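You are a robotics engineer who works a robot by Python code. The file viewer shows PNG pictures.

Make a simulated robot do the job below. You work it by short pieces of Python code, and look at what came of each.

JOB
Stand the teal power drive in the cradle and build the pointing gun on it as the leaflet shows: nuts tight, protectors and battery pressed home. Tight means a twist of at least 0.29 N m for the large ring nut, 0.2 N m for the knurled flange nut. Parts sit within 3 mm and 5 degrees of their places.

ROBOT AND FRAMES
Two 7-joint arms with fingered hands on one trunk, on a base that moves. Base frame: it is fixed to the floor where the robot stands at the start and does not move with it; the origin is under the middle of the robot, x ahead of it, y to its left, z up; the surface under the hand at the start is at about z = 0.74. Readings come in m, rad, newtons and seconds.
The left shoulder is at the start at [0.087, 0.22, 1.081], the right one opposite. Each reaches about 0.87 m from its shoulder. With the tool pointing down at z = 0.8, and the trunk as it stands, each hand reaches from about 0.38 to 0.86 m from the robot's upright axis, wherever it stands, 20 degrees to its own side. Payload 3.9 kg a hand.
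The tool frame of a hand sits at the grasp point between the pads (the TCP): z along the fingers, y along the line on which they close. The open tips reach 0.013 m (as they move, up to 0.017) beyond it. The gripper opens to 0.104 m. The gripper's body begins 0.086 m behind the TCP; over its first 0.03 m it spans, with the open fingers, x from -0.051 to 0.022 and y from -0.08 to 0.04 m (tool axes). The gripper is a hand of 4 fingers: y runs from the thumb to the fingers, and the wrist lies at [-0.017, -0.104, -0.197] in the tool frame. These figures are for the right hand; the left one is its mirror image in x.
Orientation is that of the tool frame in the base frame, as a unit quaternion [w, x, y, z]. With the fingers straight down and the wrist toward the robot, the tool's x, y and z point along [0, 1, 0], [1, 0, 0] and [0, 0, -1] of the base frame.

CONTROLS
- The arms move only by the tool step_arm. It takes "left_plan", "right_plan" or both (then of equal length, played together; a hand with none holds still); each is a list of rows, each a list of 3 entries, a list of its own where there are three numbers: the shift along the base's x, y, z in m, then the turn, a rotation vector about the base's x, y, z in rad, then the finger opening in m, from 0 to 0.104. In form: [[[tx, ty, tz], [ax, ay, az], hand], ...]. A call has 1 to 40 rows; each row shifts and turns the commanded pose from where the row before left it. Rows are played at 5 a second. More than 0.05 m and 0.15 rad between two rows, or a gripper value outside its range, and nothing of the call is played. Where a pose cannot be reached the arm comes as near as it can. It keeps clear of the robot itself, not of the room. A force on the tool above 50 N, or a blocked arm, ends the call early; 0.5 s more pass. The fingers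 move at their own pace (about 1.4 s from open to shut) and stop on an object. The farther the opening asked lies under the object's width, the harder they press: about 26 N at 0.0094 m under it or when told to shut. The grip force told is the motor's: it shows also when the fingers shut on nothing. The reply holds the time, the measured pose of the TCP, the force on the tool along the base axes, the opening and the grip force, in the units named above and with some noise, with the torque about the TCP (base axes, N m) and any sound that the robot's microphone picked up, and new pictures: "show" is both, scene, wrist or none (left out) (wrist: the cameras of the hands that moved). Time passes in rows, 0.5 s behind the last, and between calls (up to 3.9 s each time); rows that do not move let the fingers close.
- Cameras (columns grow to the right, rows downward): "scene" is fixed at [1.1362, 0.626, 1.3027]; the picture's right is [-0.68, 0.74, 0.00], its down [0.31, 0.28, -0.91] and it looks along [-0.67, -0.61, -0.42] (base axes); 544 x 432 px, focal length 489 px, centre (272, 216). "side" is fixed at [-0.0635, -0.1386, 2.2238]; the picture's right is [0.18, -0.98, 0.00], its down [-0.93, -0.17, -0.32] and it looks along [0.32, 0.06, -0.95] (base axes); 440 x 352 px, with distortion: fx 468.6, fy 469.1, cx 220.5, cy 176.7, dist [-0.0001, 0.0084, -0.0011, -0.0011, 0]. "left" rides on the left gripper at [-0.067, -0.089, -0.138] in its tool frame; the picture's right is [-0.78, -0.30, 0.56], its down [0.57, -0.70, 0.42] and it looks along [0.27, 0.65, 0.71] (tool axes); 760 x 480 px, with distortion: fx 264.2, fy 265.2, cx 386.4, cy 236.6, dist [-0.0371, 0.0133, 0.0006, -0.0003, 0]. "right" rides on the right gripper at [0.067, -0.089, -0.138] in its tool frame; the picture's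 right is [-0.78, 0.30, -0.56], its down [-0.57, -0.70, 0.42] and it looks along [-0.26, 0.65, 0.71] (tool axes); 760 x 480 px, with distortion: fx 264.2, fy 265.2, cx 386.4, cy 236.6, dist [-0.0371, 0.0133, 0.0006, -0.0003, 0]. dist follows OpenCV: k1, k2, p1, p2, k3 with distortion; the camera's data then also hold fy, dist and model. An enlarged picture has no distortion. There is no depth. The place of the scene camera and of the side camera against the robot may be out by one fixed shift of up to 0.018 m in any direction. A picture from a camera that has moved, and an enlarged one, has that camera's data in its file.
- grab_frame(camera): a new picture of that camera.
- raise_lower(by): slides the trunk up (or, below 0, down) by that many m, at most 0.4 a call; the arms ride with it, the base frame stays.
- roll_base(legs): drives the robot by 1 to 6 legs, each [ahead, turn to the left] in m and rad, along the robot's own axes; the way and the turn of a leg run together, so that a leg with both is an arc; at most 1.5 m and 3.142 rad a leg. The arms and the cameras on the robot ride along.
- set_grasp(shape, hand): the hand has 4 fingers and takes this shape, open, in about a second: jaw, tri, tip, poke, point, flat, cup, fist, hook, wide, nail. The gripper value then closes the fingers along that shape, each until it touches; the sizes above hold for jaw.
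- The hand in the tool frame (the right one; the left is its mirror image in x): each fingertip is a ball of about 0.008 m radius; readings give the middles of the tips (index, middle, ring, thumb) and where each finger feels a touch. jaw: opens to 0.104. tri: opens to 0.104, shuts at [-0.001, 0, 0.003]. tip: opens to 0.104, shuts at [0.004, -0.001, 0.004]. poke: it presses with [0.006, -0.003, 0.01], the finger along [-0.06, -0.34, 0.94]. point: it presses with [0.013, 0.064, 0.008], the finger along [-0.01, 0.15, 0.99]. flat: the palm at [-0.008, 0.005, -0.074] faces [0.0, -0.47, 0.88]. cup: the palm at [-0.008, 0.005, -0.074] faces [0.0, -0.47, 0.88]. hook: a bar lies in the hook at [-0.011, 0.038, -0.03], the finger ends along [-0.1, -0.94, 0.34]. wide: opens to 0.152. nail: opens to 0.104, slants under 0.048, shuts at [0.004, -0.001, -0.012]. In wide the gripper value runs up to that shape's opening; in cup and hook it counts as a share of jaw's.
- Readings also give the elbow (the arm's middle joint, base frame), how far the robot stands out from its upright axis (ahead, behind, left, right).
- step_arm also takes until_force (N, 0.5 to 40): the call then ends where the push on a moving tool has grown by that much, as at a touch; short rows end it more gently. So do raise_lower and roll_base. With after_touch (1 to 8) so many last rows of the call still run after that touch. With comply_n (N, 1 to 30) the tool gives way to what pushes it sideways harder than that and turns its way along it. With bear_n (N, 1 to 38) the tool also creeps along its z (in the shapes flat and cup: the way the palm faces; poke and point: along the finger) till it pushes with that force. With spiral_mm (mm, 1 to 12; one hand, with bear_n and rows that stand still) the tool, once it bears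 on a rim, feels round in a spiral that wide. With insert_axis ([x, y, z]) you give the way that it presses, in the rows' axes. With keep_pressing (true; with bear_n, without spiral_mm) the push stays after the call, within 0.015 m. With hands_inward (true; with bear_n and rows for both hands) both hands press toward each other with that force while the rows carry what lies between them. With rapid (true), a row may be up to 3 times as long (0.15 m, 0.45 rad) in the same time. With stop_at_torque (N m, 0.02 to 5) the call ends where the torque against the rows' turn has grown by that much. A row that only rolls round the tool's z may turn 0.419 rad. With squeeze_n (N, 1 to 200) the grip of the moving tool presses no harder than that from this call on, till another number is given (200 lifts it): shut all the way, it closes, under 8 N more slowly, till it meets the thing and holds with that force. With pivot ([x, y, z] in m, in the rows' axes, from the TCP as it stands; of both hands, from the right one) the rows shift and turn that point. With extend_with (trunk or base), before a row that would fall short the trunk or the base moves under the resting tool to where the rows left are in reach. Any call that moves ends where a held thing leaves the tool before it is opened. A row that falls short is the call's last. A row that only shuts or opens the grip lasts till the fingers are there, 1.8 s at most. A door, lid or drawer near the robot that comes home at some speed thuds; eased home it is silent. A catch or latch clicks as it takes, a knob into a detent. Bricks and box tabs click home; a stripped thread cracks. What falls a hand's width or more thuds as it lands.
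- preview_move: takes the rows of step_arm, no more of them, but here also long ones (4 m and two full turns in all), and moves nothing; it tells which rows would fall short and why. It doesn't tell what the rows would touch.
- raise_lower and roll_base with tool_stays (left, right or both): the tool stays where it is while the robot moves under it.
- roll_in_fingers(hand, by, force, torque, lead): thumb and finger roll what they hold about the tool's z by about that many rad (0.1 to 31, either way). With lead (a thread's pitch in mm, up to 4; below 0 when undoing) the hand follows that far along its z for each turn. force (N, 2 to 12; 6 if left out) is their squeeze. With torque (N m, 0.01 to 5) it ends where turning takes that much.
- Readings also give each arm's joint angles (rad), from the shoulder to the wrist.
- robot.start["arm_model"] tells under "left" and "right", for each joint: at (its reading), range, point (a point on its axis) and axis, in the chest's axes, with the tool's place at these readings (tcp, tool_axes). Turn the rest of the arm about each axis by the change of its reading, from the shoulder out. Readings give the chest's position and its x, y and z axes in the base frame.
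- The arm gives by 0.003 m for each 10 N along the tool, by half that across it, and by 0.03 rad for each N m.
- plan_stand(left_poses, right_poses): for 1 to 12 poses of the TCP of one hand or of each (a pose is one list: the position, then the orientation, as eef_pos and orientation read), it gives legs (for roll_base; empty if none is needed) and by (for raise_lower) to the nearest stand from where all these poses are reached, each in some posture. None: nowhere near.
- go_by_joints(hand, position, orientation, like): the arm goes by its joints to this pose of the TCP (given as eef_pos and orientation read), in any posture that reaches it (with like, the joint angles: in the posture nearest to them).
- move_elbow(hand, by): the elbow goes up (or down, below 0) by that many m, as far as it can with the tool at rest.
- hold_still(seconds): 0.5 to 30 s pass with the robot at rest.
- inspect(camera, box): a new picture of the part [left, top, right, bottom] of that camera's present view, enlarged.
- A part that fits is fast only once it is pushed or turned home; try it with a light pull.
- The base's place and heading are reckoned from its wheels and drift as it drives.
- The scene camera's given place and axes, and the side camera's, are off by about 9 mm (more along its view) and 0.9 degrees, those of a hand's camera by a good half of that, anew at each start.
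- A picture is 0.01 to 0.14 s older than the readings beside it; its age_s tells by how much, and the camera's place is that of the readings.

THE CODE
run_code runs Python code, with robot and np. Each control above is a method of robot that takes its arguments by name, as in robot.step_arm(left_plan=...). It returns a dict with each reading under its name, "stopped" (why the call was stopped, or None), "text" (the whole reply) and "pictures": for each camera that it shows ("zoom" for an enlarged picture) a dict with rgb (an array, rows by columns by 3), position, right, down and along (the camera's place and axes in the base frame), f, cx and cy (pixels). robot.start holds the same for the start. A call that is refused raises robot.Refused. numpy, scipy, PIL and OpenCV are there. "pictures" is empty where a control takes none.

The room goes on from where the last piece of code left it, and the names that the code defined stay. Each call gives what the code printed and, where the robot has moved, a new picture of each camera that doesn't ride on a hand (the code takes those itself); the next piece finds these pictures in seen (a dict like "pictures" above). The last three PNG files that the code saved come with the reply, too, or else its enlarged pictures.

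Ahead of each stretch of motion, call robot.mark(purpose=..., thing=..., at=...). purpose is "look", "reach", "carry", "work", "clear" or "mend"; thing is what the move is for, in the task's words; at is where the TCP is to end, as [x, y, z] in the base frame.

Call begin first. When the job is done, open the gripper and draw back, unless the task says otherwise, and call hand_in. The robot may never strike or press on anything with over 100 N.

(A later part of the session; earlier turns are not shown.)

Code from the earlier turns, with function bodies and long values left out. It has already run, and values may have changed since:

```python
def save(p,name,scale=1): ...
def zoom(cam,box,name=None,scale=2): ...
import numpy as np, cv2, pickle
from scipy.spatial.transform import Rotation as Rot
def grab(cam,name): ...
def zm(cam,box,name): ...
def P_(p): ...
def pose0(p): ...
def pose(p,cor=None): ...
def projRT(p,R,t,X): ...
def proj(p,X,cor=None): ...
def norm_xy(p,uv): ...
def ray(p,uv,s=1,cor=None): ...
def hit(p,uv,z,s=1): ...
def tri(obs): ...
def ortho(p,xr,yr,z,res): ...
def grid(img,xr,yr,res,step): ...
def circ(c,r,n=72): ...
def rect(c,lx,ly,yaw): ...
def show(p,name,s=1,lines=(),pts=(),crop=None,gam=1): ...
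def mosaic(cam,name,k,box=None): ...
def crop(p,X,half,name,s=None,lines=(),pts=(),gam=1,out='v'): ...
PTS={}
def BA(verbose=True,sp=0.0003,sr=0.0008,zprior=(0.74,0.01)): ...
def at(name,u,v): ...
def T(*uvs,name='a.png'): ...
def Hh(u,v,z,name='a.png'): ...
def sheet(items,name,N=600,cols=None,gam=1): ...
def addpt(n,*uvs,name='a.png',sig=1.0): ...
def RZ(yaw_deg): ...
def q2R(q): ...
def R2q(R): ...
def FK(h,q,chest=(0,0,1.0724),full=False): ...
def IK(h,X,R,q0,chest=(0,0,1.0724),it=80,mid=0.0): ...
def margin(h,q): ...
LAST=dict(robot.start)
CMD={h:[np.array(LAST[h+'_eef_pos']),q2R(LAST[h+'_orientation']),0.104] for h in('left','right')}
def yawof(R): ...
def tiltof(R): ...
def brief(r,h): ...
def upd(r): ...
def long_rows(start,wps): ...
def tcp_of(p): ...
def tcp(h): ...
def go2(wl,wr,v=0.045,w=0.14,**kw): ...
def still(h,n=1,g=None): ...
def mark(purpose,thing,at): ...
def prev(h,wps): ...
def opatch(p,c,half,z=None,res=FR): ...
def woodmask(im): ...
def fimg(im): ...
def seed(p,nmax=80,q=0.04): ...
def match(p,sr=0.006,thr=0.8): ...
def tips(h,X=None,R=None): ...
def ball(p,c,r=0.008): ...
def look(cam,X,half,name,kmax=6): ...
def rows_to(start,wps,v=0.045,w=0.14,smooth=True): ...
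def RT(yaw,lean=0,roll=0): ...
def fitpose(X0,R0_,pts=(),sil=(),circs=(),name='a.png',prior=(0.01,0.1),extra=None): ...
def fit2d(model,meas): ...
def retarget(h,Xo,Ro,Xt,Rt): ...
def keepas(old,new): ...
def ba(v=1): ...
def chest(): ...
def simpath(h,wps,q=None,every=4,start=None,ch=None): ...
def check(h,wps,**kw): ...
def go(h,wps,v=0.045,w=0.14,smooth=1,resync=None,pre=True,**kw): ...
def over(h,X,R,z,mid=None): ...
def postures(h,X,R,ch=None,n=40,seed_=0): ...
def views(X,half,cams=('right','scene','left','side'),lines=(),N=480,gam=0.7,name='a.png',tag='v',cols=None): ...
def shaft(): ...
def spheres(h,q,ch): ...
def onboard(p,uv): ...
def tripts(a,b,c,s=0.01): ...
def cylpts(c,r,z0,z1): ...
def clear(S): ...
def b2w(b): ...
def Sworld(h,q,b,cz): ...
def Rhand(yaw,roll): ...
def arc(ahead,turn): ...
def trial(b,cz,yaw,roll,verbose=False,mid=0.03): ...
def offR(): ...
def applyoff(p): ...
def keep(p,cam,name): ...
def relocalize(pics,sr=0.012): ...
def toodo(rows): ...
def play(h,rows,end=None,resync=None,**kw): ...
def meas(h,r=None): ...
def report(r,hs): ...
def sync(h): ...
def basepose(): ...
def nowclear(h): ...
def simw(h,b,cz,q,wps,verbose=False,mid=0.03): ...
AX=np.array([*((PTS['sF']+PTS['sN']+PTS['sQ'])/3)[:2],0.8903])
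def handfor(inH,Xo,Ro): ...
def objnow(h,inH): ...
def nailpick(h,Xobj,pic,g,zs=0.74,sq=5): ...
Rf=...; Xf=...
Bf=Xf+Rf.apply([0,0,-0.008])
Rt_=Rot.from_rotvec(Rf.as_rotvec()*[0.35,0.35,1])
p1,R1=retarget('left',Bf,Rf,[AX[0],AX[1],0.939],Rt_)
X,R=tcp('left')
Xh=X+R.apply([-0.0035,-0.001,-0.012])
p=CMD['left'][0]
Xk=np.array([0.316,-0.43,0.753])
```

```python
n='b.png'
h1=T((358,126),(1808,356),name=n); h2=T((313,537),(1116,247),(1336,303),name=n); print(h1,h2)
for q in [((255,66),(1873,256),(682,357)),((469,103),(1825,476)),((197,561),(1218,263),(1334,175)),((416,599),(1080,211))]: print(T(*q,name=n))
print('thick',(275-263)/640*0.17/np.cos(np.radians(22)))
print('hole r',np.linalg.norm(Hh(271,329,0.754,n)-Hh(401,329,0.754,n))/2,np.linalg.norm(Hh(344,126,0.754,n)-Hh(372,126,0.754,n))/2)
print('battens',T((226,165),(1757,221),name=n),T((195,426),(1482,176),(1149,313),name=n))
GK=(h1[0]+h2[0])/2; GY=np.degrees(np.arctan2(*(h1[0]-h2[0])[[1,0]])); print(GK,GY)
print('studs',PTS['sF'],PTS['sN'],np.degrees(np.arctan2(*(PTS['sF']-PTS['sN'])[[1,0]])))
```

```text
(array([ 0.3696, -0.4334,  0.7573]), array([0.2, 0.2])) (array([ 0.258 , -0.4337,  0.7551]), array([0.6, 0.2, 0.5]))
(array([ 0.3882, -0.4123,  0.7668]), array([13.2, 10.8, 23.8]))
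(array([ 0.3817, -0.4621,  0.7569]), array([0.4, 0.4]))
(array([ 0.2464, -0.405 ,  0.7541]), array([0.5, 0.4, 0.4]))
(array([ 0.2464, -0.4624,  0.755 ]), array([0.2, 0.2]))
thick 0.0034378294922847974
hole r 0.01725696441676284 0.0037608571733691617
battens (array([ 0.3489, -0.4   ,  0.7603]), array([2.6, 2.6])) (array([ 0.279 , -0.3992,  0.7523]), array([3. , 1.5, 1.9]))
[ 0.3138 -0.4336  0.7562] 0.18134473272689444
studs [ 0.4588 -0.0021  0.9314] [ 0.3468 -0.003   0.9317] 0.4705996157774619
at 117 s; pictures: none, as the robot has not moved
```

```python
GK=np.array([0.3136,-0.4336,0.7548]); Rk=RZ(90.15)
Gk=np.array([GK[0]-0.005,GK[1],0.7562])
mark('reach','green gasket',Gk)
r=upd(robot.set_grasp(shape='tri',hand='right')); CMD['right'][2]=0.104; print(r['right_fingertips'])
sync('right')
r=go('right',[(Gk+[0,0,0.10],Rk,0.075),(Gk+[0,0,0.02],None,None,0.03)],smooth=2)
print(r['right_fingertips']); tr=tips('right'); print(tr)
def gasket(X,R): return [X+R.apply(rect([0,0,0],0.135,0.057,0)),X+R.apply(circ([0,0,0],0.0172)),X+R.apply(circ([0.056,0,0],0.0037)),X+R.apply(circ([-0.056,0,0],0.0037))]
views(GK+[-0.015,0,0.005],0.06,cams=('right','scene'),lines=gasket(GK,Rot.from_euler('z',0.15,degrees=True)),N=600)
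```

```text
[[0.0117, 0.0593, 0.0029], [-0.0112, 0.0553, 0.0035], [-0.0298, -0.0078, -0.0541], [0.0, -0.0589, 0.0022]]
right t 119.9 pos [ 0.3074 -0.4336  0.7754] yaw 89.9 tilt [ 0.2 -0.1] -cmd [-1.2 -0.  -0.8] F [0.2, 0.9, 0.1] T [0.0, -0.02, 0.02] open 0.0734 grip 0.1 q [-0.27  1.13  0.15  1.94  1.78 -1.56 -1.52]
[[0.0107, 0.0454, 0.0043], [-0.011, 0.0455, 0.0035], [-0.0298, -0.0078, -0.0541], [0.0, -0.0458, 0.0025]]
[[ 0.2974 -0.3883  0.7707]
 [ 0.3191 -0.3882  0.7716]
 [ 0.3376 -0.4414  0.8294]
 [ 0.308  -0.4795  0.7727]]
at 120 s; pictures: scene, side, a.png
```

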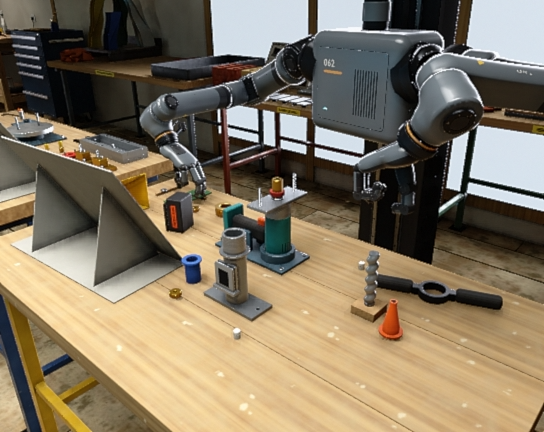

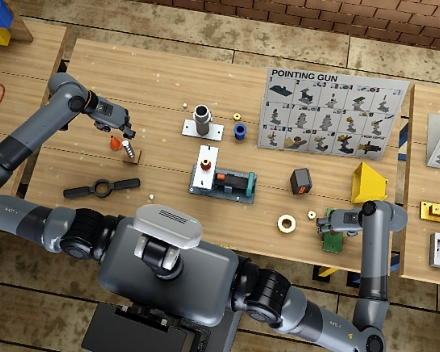

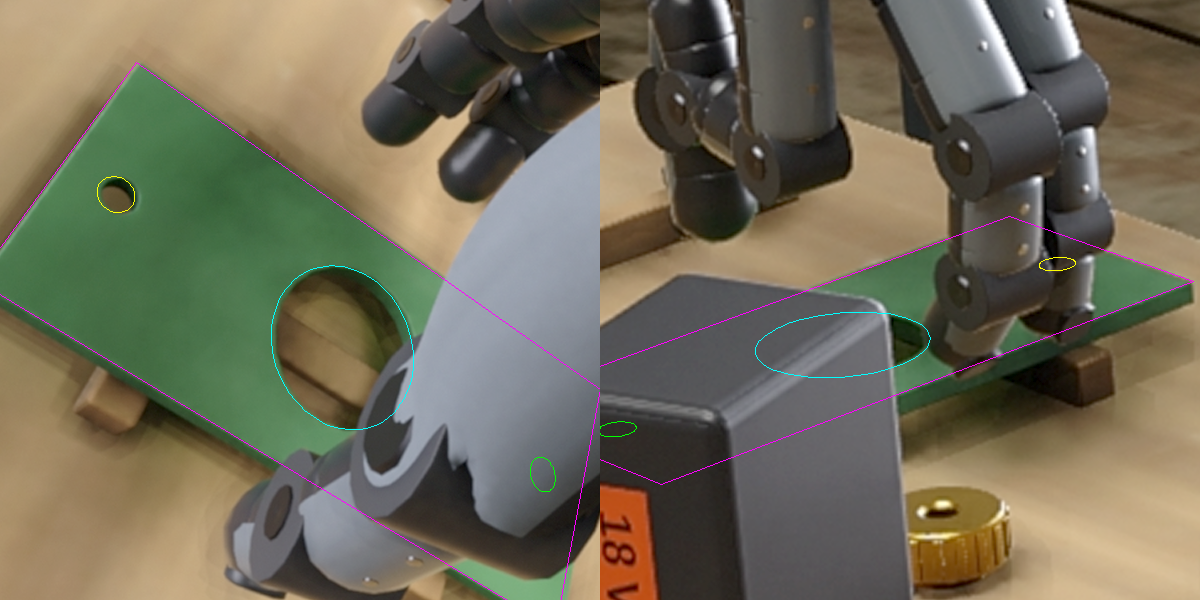

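```python
p=CMD['right'][0]+[0.001,0,0]; p[2]=0.7565
r=go('right',[(p,None,0.068,0.008)],smooth=0,pre=False)
r=play('right',still('right',2,0.0),squeeze_n=8); print(r['right_fingertips'])
Xg,Rg=tcp('right')
mark('carry','green gasket',[AX[0]-0.005,AX[1],0.896])
r=go('right',[(CMD['right'][0]+[0,0,0.02],None,None,0.006)],smooth=0,pre=False)
X,R=tcp('right'); GinH=(Rg.inv().apply(GK-Xg),Rg.inv()*Rot.from_euler('z',0.15,degrees=True)); Xo,Ro=objnow('right',GinH)
views(Xo+[-0.015,0,0.0],0.06,cams=('right','scene','side'),lines=gasket(Xo,Ro),N=600)
```

```text
right t 121.0 pos [ 0.3089 -0.4327  0.7564] yaw 89.9 tilt [ 0.2 -0.2] -cmd [-0.7  0.9 -0.1] F [0.1, -0.2, -0.2] T [-0.02, -0.01, -0.01] open 0.0686 grip 0.1 q [-0.25  1.1   0.1   1.91  1.74 -1.54 -1.54]
right t 122.7 pos [ 0.3088 -0.4326  0.7561] yaw 89.9 tilt [ 0.2 -0.2] -cmd [-0.8  1.  -0.4] F [-0.4, -0.2, 1.1] T [0.02, 0.01, -0.01] open 0.0535 grip 7.5 q [-0.25  1.1   0.1   1.91  1.74 -1.54 -1.54]
    right_mean force: [-0.14, 0.1, -0.01] | right_touch: [[0.0099, 0.029, 0.0037], [-0.0109, 0.0286, 0.0042], -, [0.0002, -0.0285, 0.0026]]
[[0.0099, 0.0352, 0.0042], [-0.0109, 0.0349, 0.0041], [-0.0307, -0.007, -0.0614], [-0.0005, -0.0351, 0.0029]]
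right t 124.0 pos [ 0.3091 -0.433   0.7767] yaw 90.0 tilt [ 0.2 -0. ] -cmd [-0.5  0.6  0.2] F [0.1, -1.0, 0.0] T [-0.03, -0.03, 0.02] open 0.0535 grip 7.9 q [-0.26  1.13  0.14  1.93  1.78 -1.57 -1.51]
    right_touch: [[0.0105, 0.0286, 0.004], [-0.0111, 0.029, 0.0041], -, [-0.0004, -0.0291, 0.0033]]
at 124 s; pictures: scene, side, a.png
```

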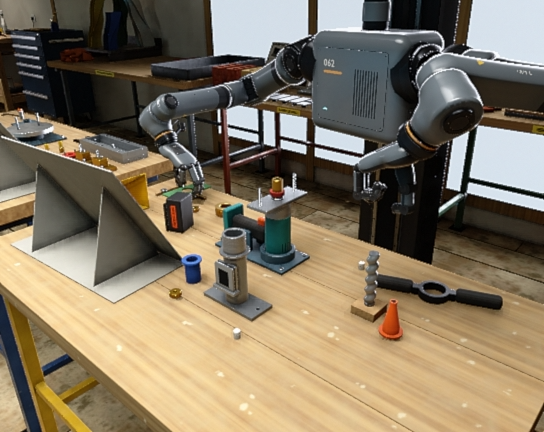

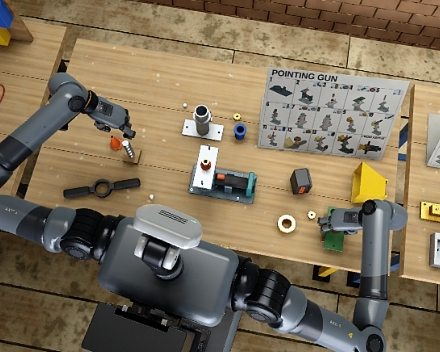

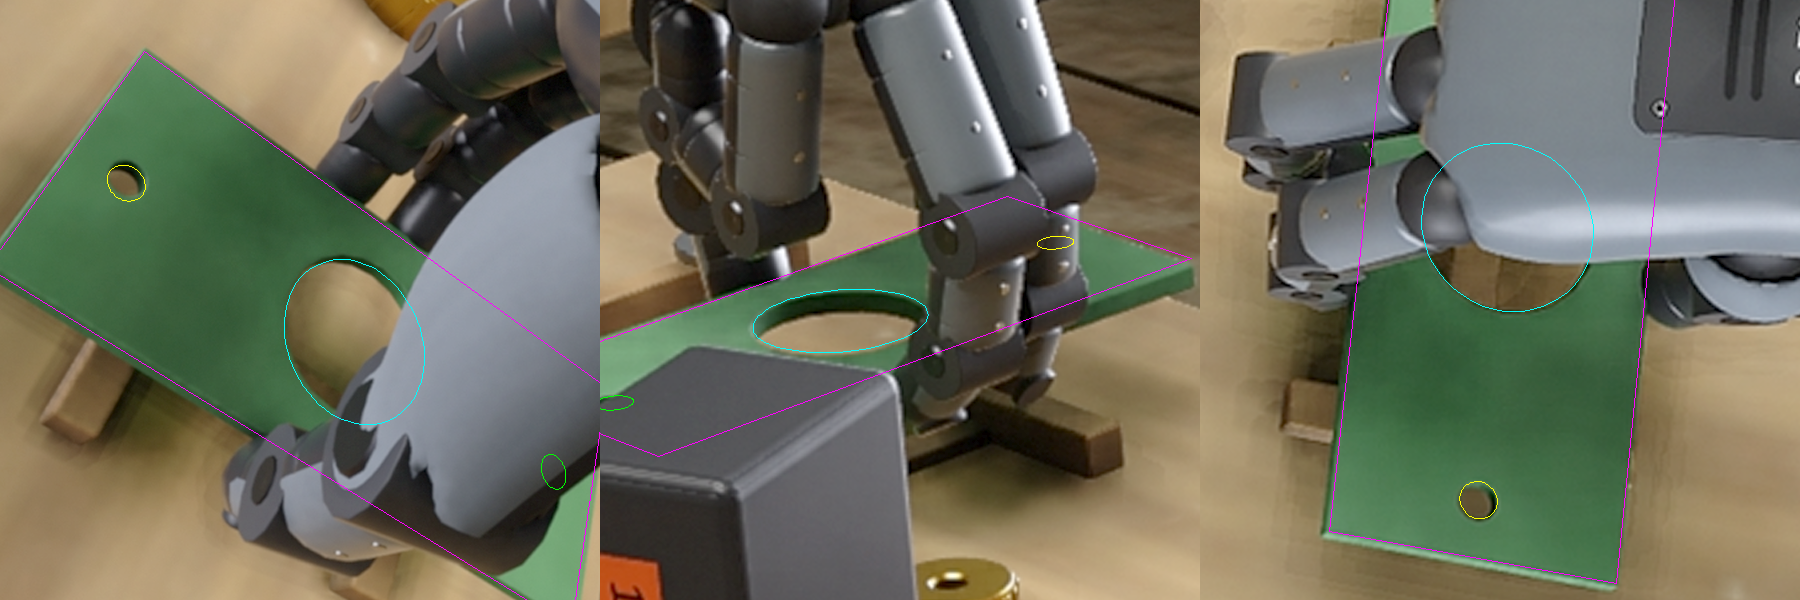

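```python
SY=0.45; Rs=Rot.from_euler('z',SY,degrees=True)
ph,Rh=handfor(GinH,[AX[0],AX[1],0.9435],Rs)
wps=[([0.33,-0.42,0.87],None,None,0.035),([0.42,-0.30,0.96],None,None),([0.42,-0.12,0.98],Rh,None),(ph+[0,-0.005,0.03],None,None),(ph,None,None,0.02)]
b,cz=basepose(); print(simw('right',b,cz,LAST['right_joint angles'],wps))
assert check('right',wps+[(ph-[0,0,0.05],None,None)])
r=go('right',wps,smooth=2,pre=False)
Xo,Ro=objnow('right',GinH)
L=gasket(Xo,Ro)+[circ(PTS['sF'],0.002),circ(PTS['sN'],0.002)]
it=[]
for c,X in [('right',PTS['sN']),('scene',PTS['sN']),('left',PTS['sN']),('side',PTS['sN']),('scene',PTS['sF']),('left',PTS['sF'])]:
    nm='g%d'%len(it); look(c,X+[0,0,0.005],0.022,nm); it.append((nm,X+[0,0,0.005],0.022,L))
sheet(it,'a.png',N=500,cols=3,gam=0.7)
```

```text
(0.0, array([ 1.  ,  0.86, -0.88,  2.29,  1.54, -1.21, -0.2 ]), {'board': 0.201, 'housing': 0.132, 'stator': 0.229, 'drive': 0.019, 'rotor': 0.229, 'table': 0.078})
right t 128.2 pos [ 0.3964 -0.0033  0.9443] yaw 89.9 tilt [ 0.2 -0.1] -cmd [-1.1 -0.7 -0.6] F [0.0, -0.4, 0.5] T [0.0, -0.01, -0.02] open 0.0527 grip 8.1 q [ 0.85  0.73 -0.75  2.29  1.45 -1.37 -0.21]
    right_touch: [[0.0096, 0.0291, 0.004], [-0.0114, 0.0279, 0.004], -, [0.0016, -0.0293, 0.0029]]
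at 128 s; pictures: scene, side, a.png
```

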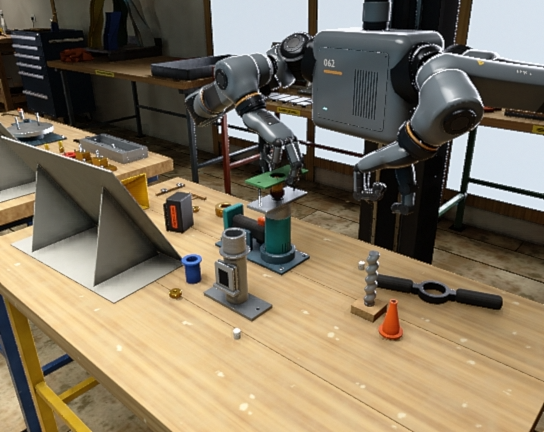

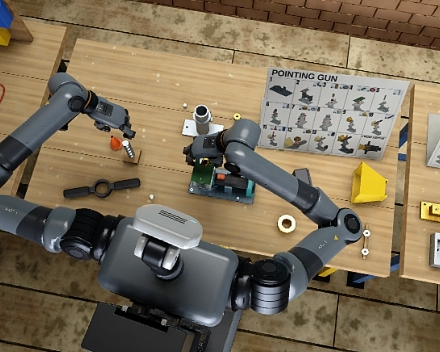

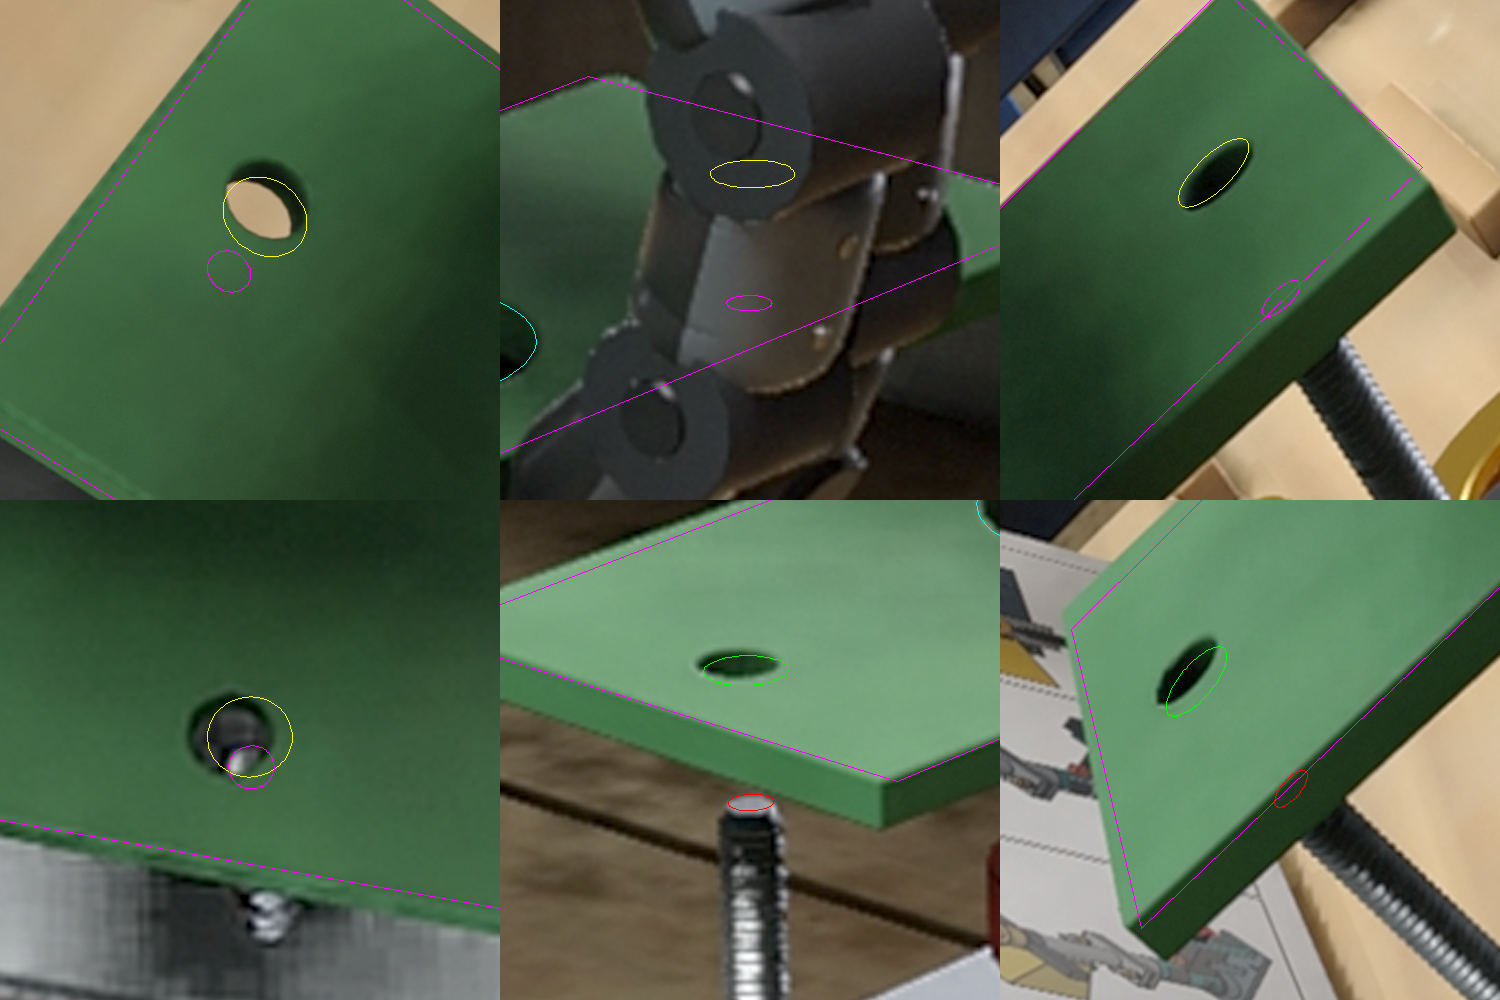

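```python
Xf,Rf=fitpose(Xo,Ro,pts=[((-0.056,0,0),(265,198)),((-0.056,0,0),(1217,174)),((-0.056,0,0),(230,733)),((0.056,0,0),(738,664)),((0.056,0,0),(1187,671)),((0.068,0.029,0),(882,782)),((0.068,0.029,0),(1122,918))],prior=(0.005,0.02))
for s,n in((1,'sF'),(-1,'sN')): print(n,((Xf+Rf.apply([0.056*s,0,0]))-PTS[n])*1e3)
p1,R1=retarget('right',Xf,Rf,[AX[0],AX[1],0.9385],Rs); print((p1-CMD['right'][0])*1e3)
r=go('right',[(p1,R1,None,0.003),(p1-[0,0,0.012],None,None,0.002),(p1-[0,0,0.046],None,None,0.004)],smooth=0,until_force=3,pre=False)
X,R=tcp('right'); Xo,Ro=objnow('right',GinH); print(Xo)
views(AX+[0,0,0.02],0.075,cams=('scene','left'),N=700)
```

```text
fit [ 0.4017 -0.0031  0.9438] tilt xy deg [-0.14 -0.19] yaw -1.19 err [0.8 0.1 0.3 0.2 0.4 0.6 0.7] []
sF [-1.0752 -2.1736 12.4888]
sN [-1.1308  1.0692 11.9479]
[ 1.0962  0.3079 -5.2617]
right t 131.5 pos [ 0.3977 -0.0021  0.9138] yaw 91.7 tilt [ 0.2 -0.1] -cmd [-0.9  0.2 20.1] F [-0.4, -0.1, -0.8] T [0.0, 0.0, -0.05] open 0.0525 grip 7.9 q [ 0.81  0.72 -0.8   2.26  1.41 -1.34 -0.28]
    right_touch: [[0.0094, 0.0279, 0.0045], [-0.0103, 0.0285, 0.0041], -, [-0.0005, -0.0301, 0.0037]] | stopped in row 14 (right hand): the force on the tool changed by as much as was asked
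[ 0.4027 -0.0035  0.9128]
at 131 s; pictures: scene, side, a.png
```

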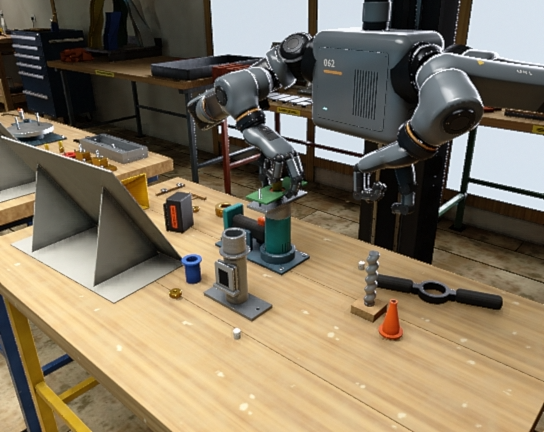

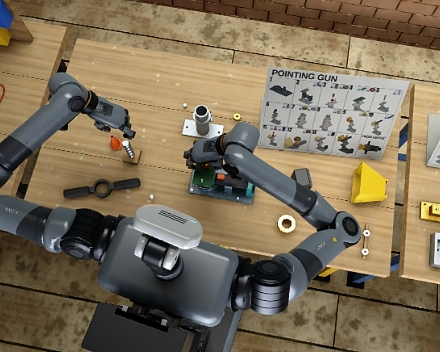

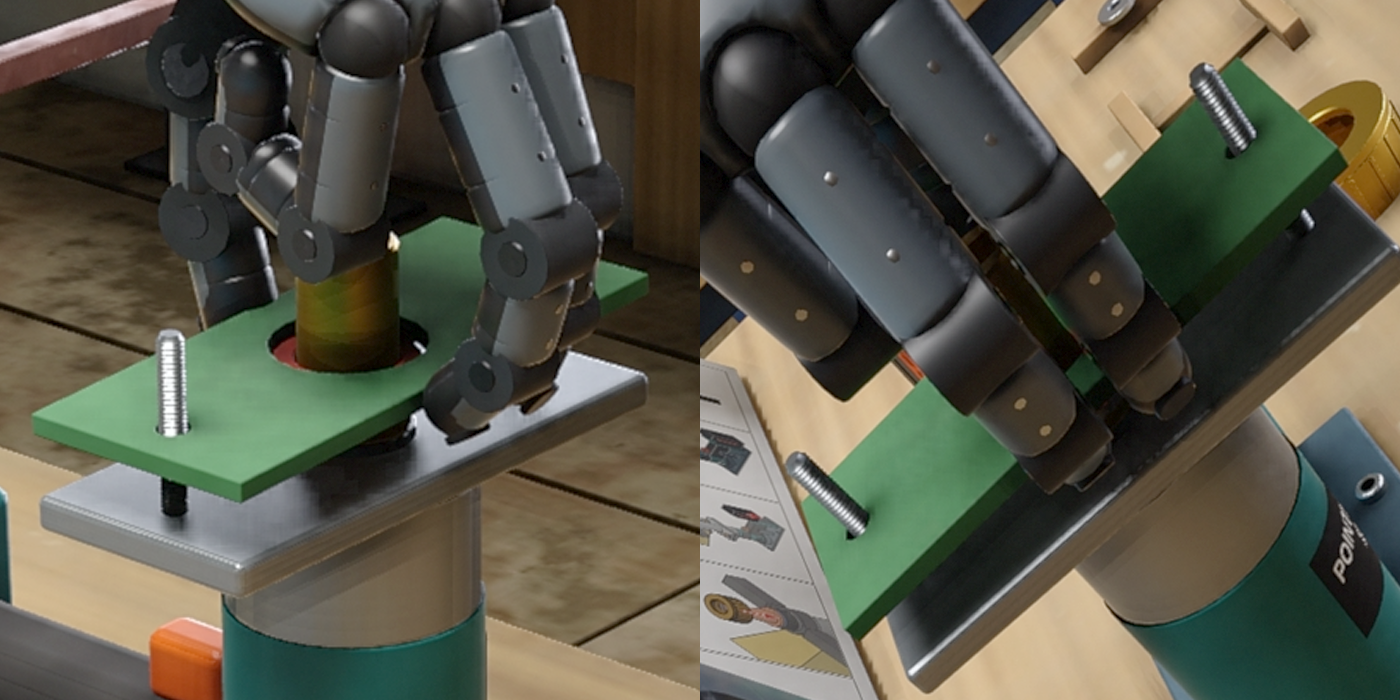

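```python
Xq=AX+[0,0,0.021]
it=[]
for c,X in [('right',Xq),('scene',Xq),('right',PTS['sN']-[0,0,0.015]),('scene',PTS['sF']-[0,0,0.015]),('side',PTS['sN']-[0,0,0.015]),('left',PTS['sF']-[0,0,0.015])]:
    nm='g%d'%len(it); hh=0.024 if len(it)<2 else 0.014; look(c,X,hh,nm); it.append((nm,X,hh))
sheet(it,'a.png',N=500,cols=3,gam=0.55)
```

```text
at 131 s; pictures: a.png
```

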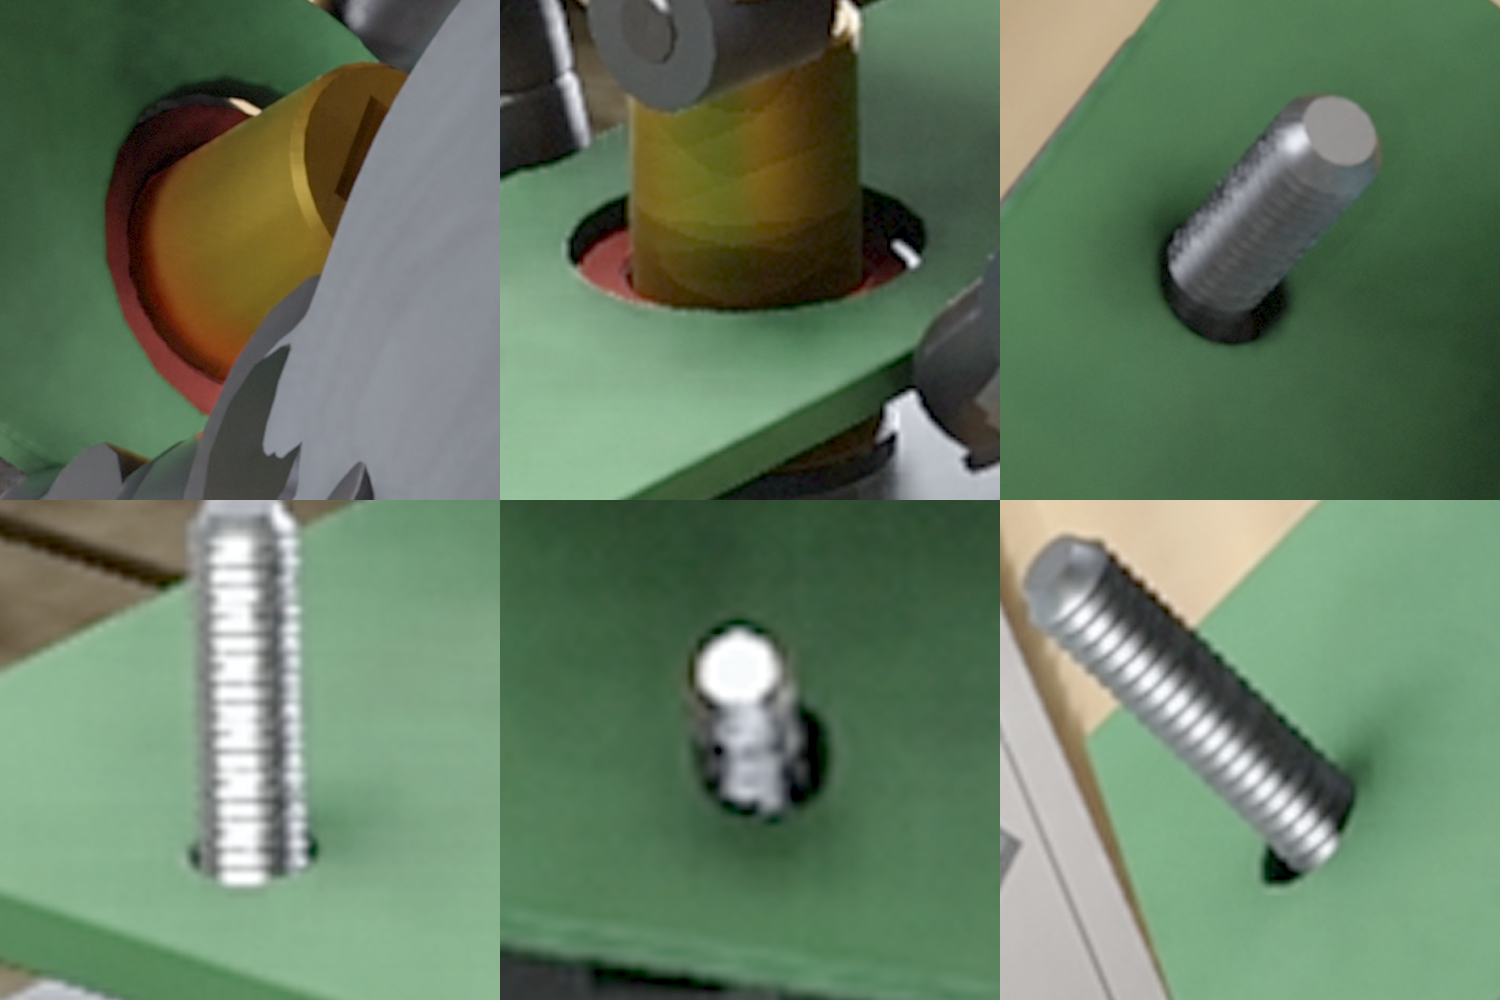

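```python
p=CMD['right'][0]+[0.0002,-0.0007,0]; R1=Rot.from_euler('z',-0.4,degrees=True)*CMD['right'][1]
r=go('right',[(p,R1,None,0.003),([p[0],p[1],0.8935],None,None,0.003)],smooth=0,until_force=3.5,pre=False)
Xo,Ro=objnow('right',GinH); print(Xo)
views(AX+[0,0,0.02],0.075,cams=('scene','left'),N=600)
```

```text
right t 133.8 pos [ 0.3975 -0.0021  0.8962] yaw 91.7 tilt [ 0.2 -0.1] -cmd [-0.4  0.6  2.7] F [0.6, 0.4, 0.7] T [0.0, 0.0, -0.05] open 0.0527 grip 7.7 q [ 0.78  0.72 -0.83  2.26  1.38 -1.31 -0.3 ]
    right_touch: [[0.0091, 0.0288, 0.0043], [-0.0115, 0.0282, 0.0044], -, [-0.0006, -0.0304, 0.0032]] | stopped in row 8 (right hand): the force on the tool changed by as much as was asked
[ 0.4032 -0.0027  0.8951]
at 134 s; pictures: scene, side, a.png
```

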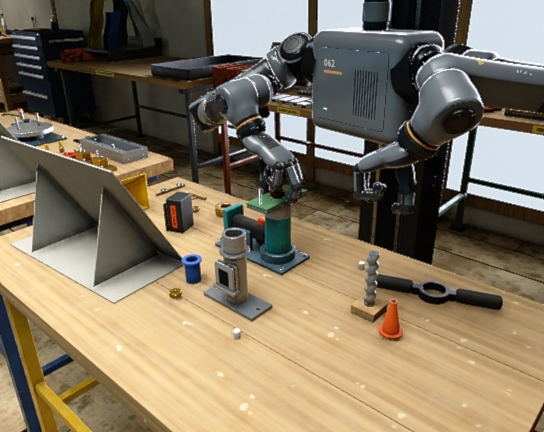

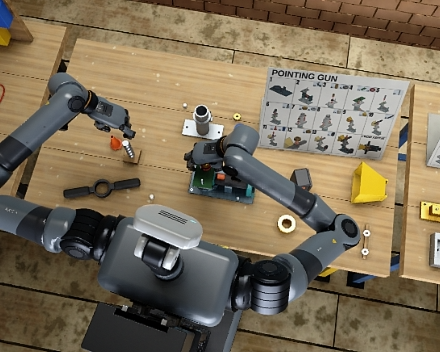

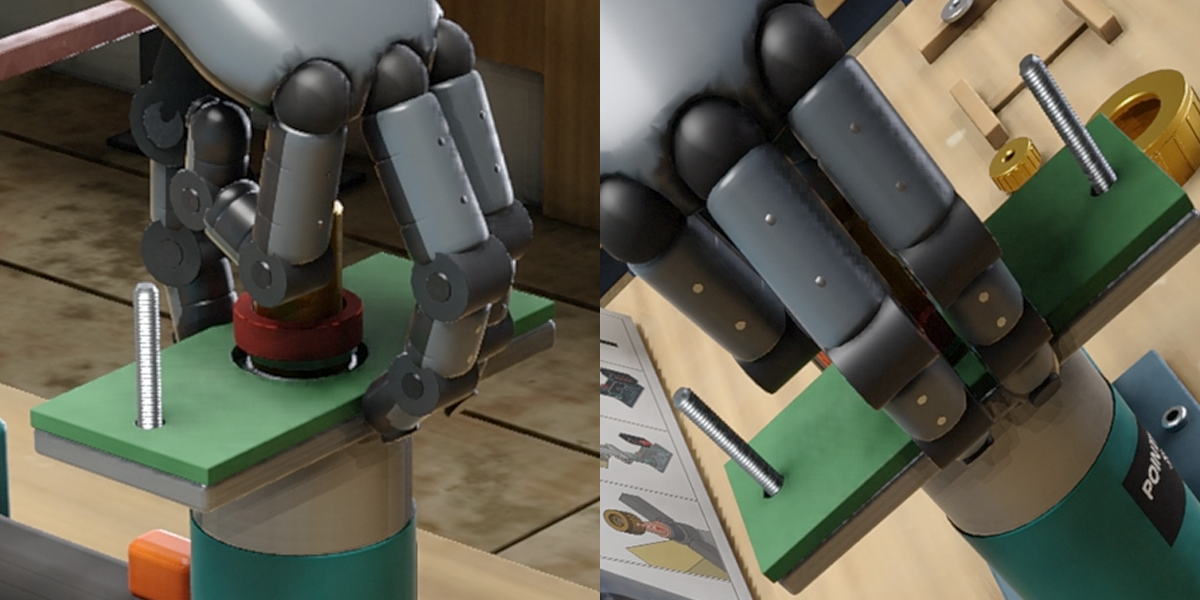

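```python
mark('clear','green gasket',[0.34,-0.42,0.97])
r=play('right',still('right',1,0.075))
p=CMD['right'][0]
r=go('right',[(p+[0,0,0.075],None,None,0.03),([0.40,-0.18,0.99],RZ(90),None),([0.34,-0.42,0.97],RZ(82),None)],smooth=2)
Xs=np.array([0.44,0.264,0.81])
views(Xs,0.075,cams=('left','scene','side'),N=640,gam=0.8)
views(Xs-[0,0,0.05],0.035,cams=('left','scene','side'),N=500,gam=0.7,name='b.png',tag='w')
```

```text
right t 135.3 pos [ 0.3967 -0.0026  0.8968] yaw 91.3 tilt [-0.1 -0.3] -cmd [-0.8 -0.5  0.6] F [0.2, 0.1, -0.7] T [0.02, 0.01, 0.04] open 0.0751 grip 0.1 q [ 0.79  0.72 -0.83  2.26  1.37 -1.31 -0.29]
    right_mean force: [0.09, 0.24, 0.62]
right t 138.8 pos [ 0.3402 -0.4205  0.9688] yaw 81.9 tilt [-0.2 -0.4] -cmd [ 0.2 -0.5 -1.2] F [-0.4, -0.3, -0.6] T [0.02, -0.02, 0.03] open 0.0752 grip 0.0 q [-0.13  1.28  0.47  2.03  2.07 -1.74 -1.07]
at 139 s; pictures: scene, side, a.png, b.png
```

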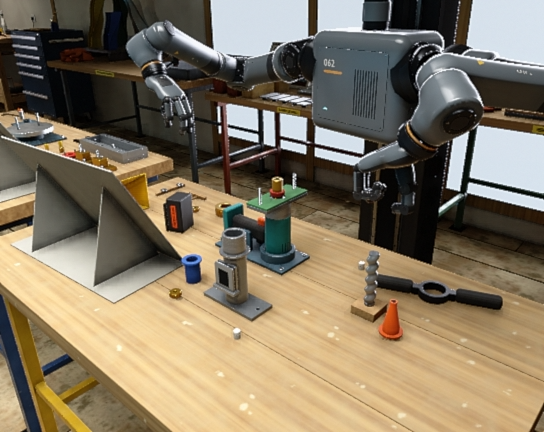

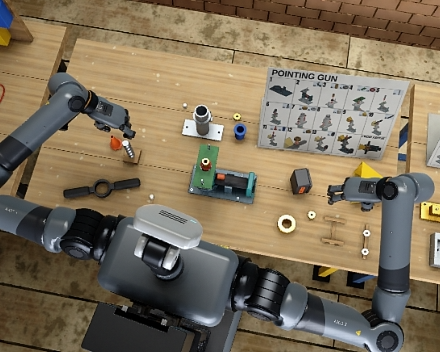

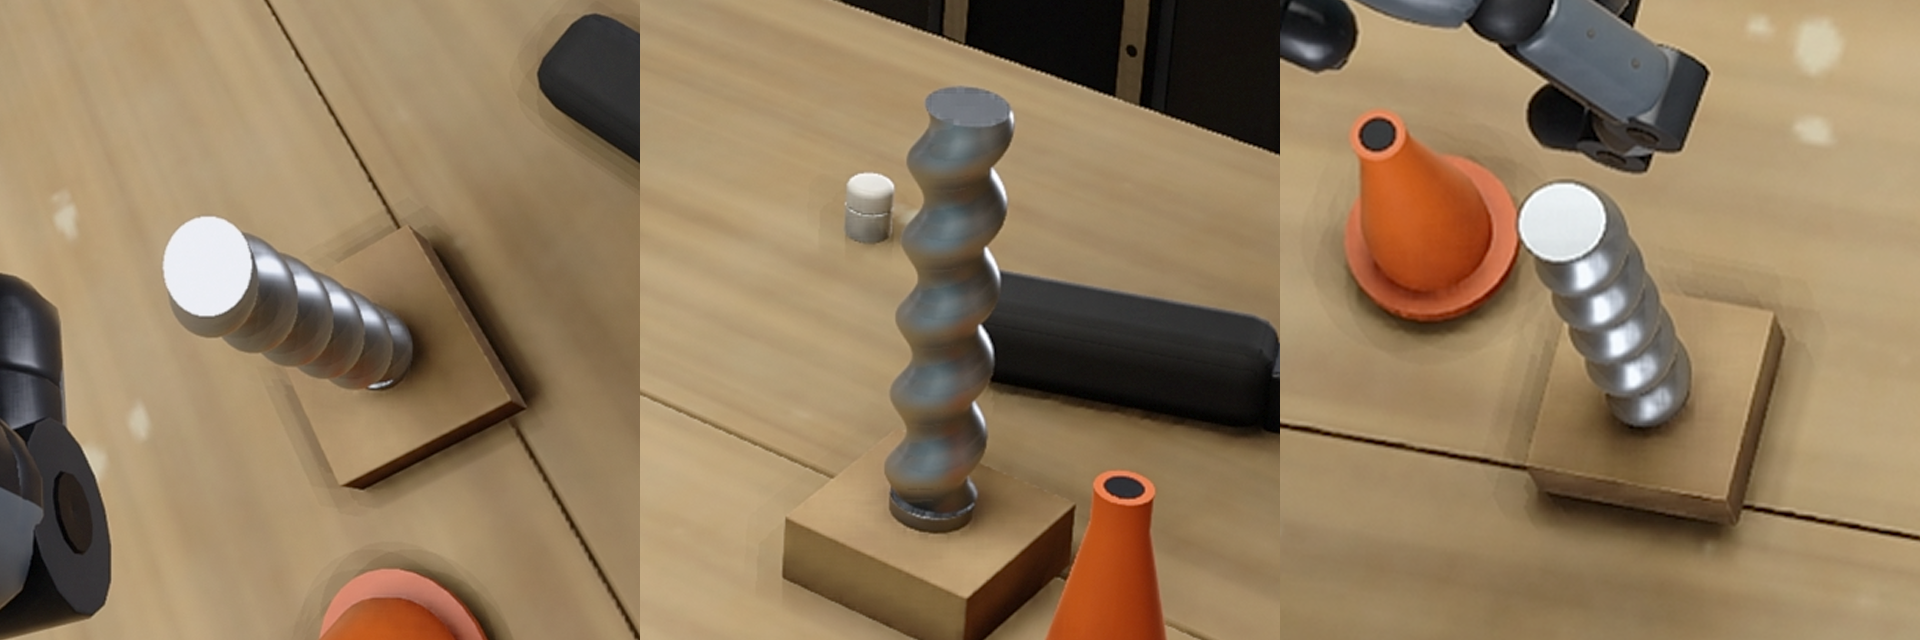

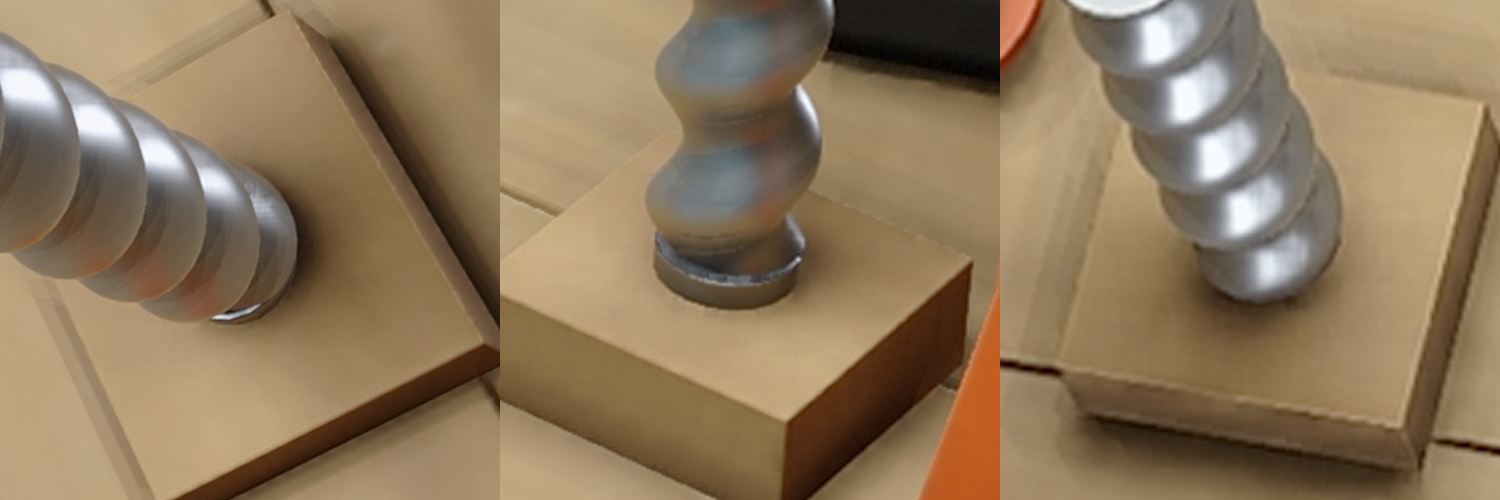

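```python
print('top',T((208,266),(967,106),(1562,222)))
n='b.png'
print('block',T((274,14),name=n) if 0 else '',T((484,343),(970,261),(1063,367),name=n))
zb=0.757
bc=[Hh(*q,zb,n) for q in [(1483,103),(1402,426),(1063,367)]]; print(np.array(bc),(bc[0]+bc[2])/2)
print('collar',Hh(727,285,0.7575,n))
look('scene',[0.44,0.264,0.81],0.075,'vscene')
```

```text
top (array([0.4413, 0.2622, 0.8671]), array([0.1, 0.1, 0.2]))
block  (array([0.4189, 0.2865, 0.7572]), array([0.1, 0.3, 0.4]))
[[0.4686 0.2379 0.757 ]
 [0.4194 0.2376 0.757 ]
 [0.4192 0.2862 0.757 ]] [0.4439 0.2621 0.757 ]
collar [0.4461 0.2643 0.7575]
at 139 s; pictures: 698_zoom.png
```

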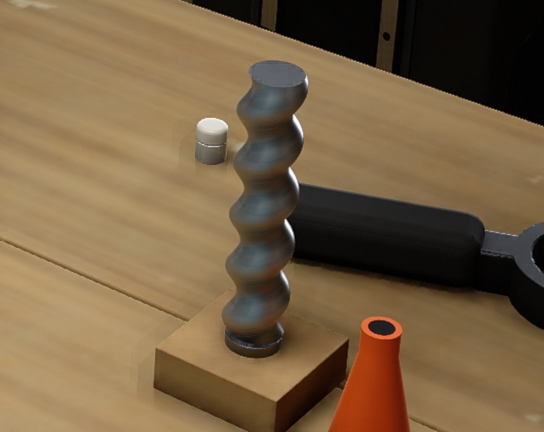

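```python
RX=np.array([0.4439,0.2621,0.757]); Rr=RZ(-90)
Gr=RX+[-0.0012,0.001,0]; Gr[2]=0.852
mark('reach','rotor',Gr)
r=upd(robot.set_grasp(shape='tri',hand='left')); CMD['left'][2]=0.104; sync('left')
r=go('left',[(Gr+[0,0,0.05],Rr,0.046,0.014),(Gr,None,None,0.02)],smooth=1)
tl=tips('left'); print(r['left_fingertips'],tl)
views(Gr,0.04,cams=('left','scene'),lines=[circ([RX[0]-0.0026,RX[1],0.867],0.0095)],N=500)
```

```text
left t 142.0 pos [0.4431 0.2618 0.8505] yaw -90.0 tilt [ 0.1 -0.1] -cmd [ 0.4 -1.3 -1.5] F [0.6, 0.2, 0.3] T [0.04, 0.03, 0.02] open 0.0455 grip 0.0 q [-0.28  1.5   0.12  2.18  2.   -1.12 -1.06]
[[-0.0101, 0.0303, 0.0036], [0.0111, 0.0298, 0.0036], [0.0296, -0.007, -0.0537], [0.0002, -0.0322, 0.003]] [[0.4332 0.2315 0.8465]
 [0.4544 0.232  0.8465]
 [0.4729 0.2688 0.9038]
 [0.4435 0.294  0.847 ]]
at 142 s; pictures: scene, side, a.png
```

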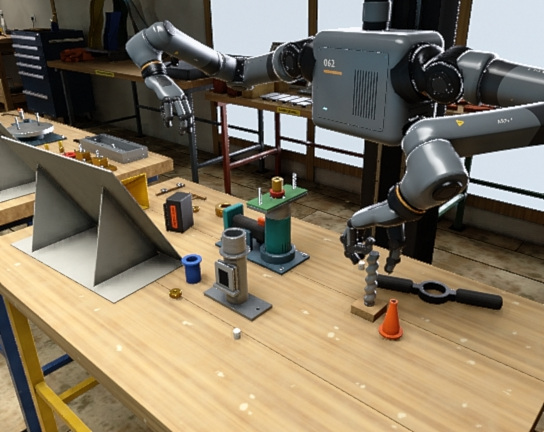

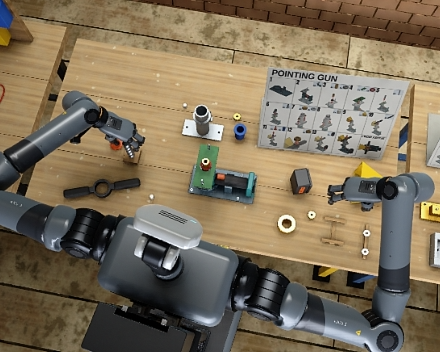

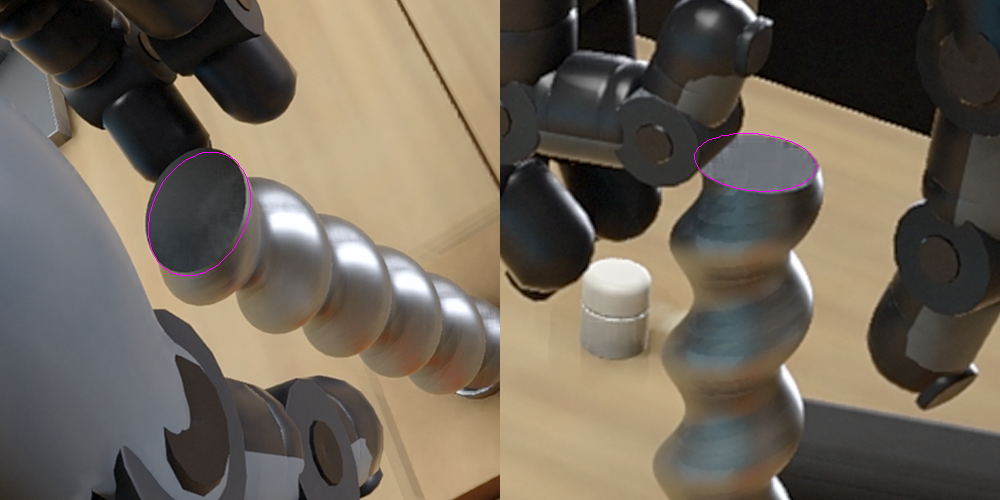

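```python
r=play('left',still('left',2,0.0),squeeze_n=14); print(r['left_fingertips'])
Xg,Rg=tcp('left'); RinH=(Rg.inv().apply(RX-Xg),Rg.inv())
mark('carry','rotor',[AX[0],AX[1],1.03])
p=CMD['left'][0]
r=go('left',[(p+[0,0,0.024],None,None,0.006),(p+[0,0,0.05],None,None,0.015)],smooth=0,pre=False)
Xo,Ro=objnow('left',RinH)
L=[Xo+Ro.apply(circ([0,0,0],0.01)),Xo+Ro.apply(rect([0,0,-0.014],0.0096,0.0096,0)),Xo+Ro.apply(circ([-0.0026,0,0.11],0.0095))]
look('scene',Xo+[0,0,0.05],0.075,'g0'); look('scene',Xo,0.02,'g1'); look('right',Xo,0.02,'g2')
sheet([('g0',Xo+[0,0,0.05],0.075,L),('g1',Xo-[0,0,0.004],0.02,L),('g2',Xo-[0,0,0.004],0.02,L)],'a.png',N=560,gam=0.6)
```

```text
left t 144.3 pos [0.4434 0.2617 0.8501] yaw -90.0 tilt [ 0.1 -0.1] -cmd [ 0.7 -1.4 -1.9] F [0.1, -0.2, -0.4] T [-0.06, 0.02, 0.05] open 0.0139 grip 14.0 q [-0.28  1.5   0.12  2.18  2.   -1.12 -1.06]
    left_mean force: [0.1, -0.14, 0.17] | left_touch: [[-0.0046, 0.0092, 0.0043], [0.0076, 0.0091, 0.0035], -, [0.0007, -0.0116, 0.0035]]
[[-0.0086, 0.0141, 0.0038], [0.0111, 0.0134, 0.0049], [0.0298, -0.0063, -0.0599], [0.0, -0.0158, 0.0032]]
left t 146.0 pos [0.4434 0.2636 0.9018] yaw -89.9 tilt [-0.  0.] -cmd [ 0.7  0.5 -0.2] F [0.3, -0.1, -2.8] T [-0.03, 0.0, -0.04] open 0.0135 grip 13.7 q [-0.33  1.52  0.31  2.2   2.07 -1.21 -1.01]
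    left_touch: [[-0.0046, 0.0096, 0.0035], [0.0074, 0.0087, 0.0038], -, [0.0, -0.011, 0.0038]]
at 146 s; pictures: scene, side, a.png
```

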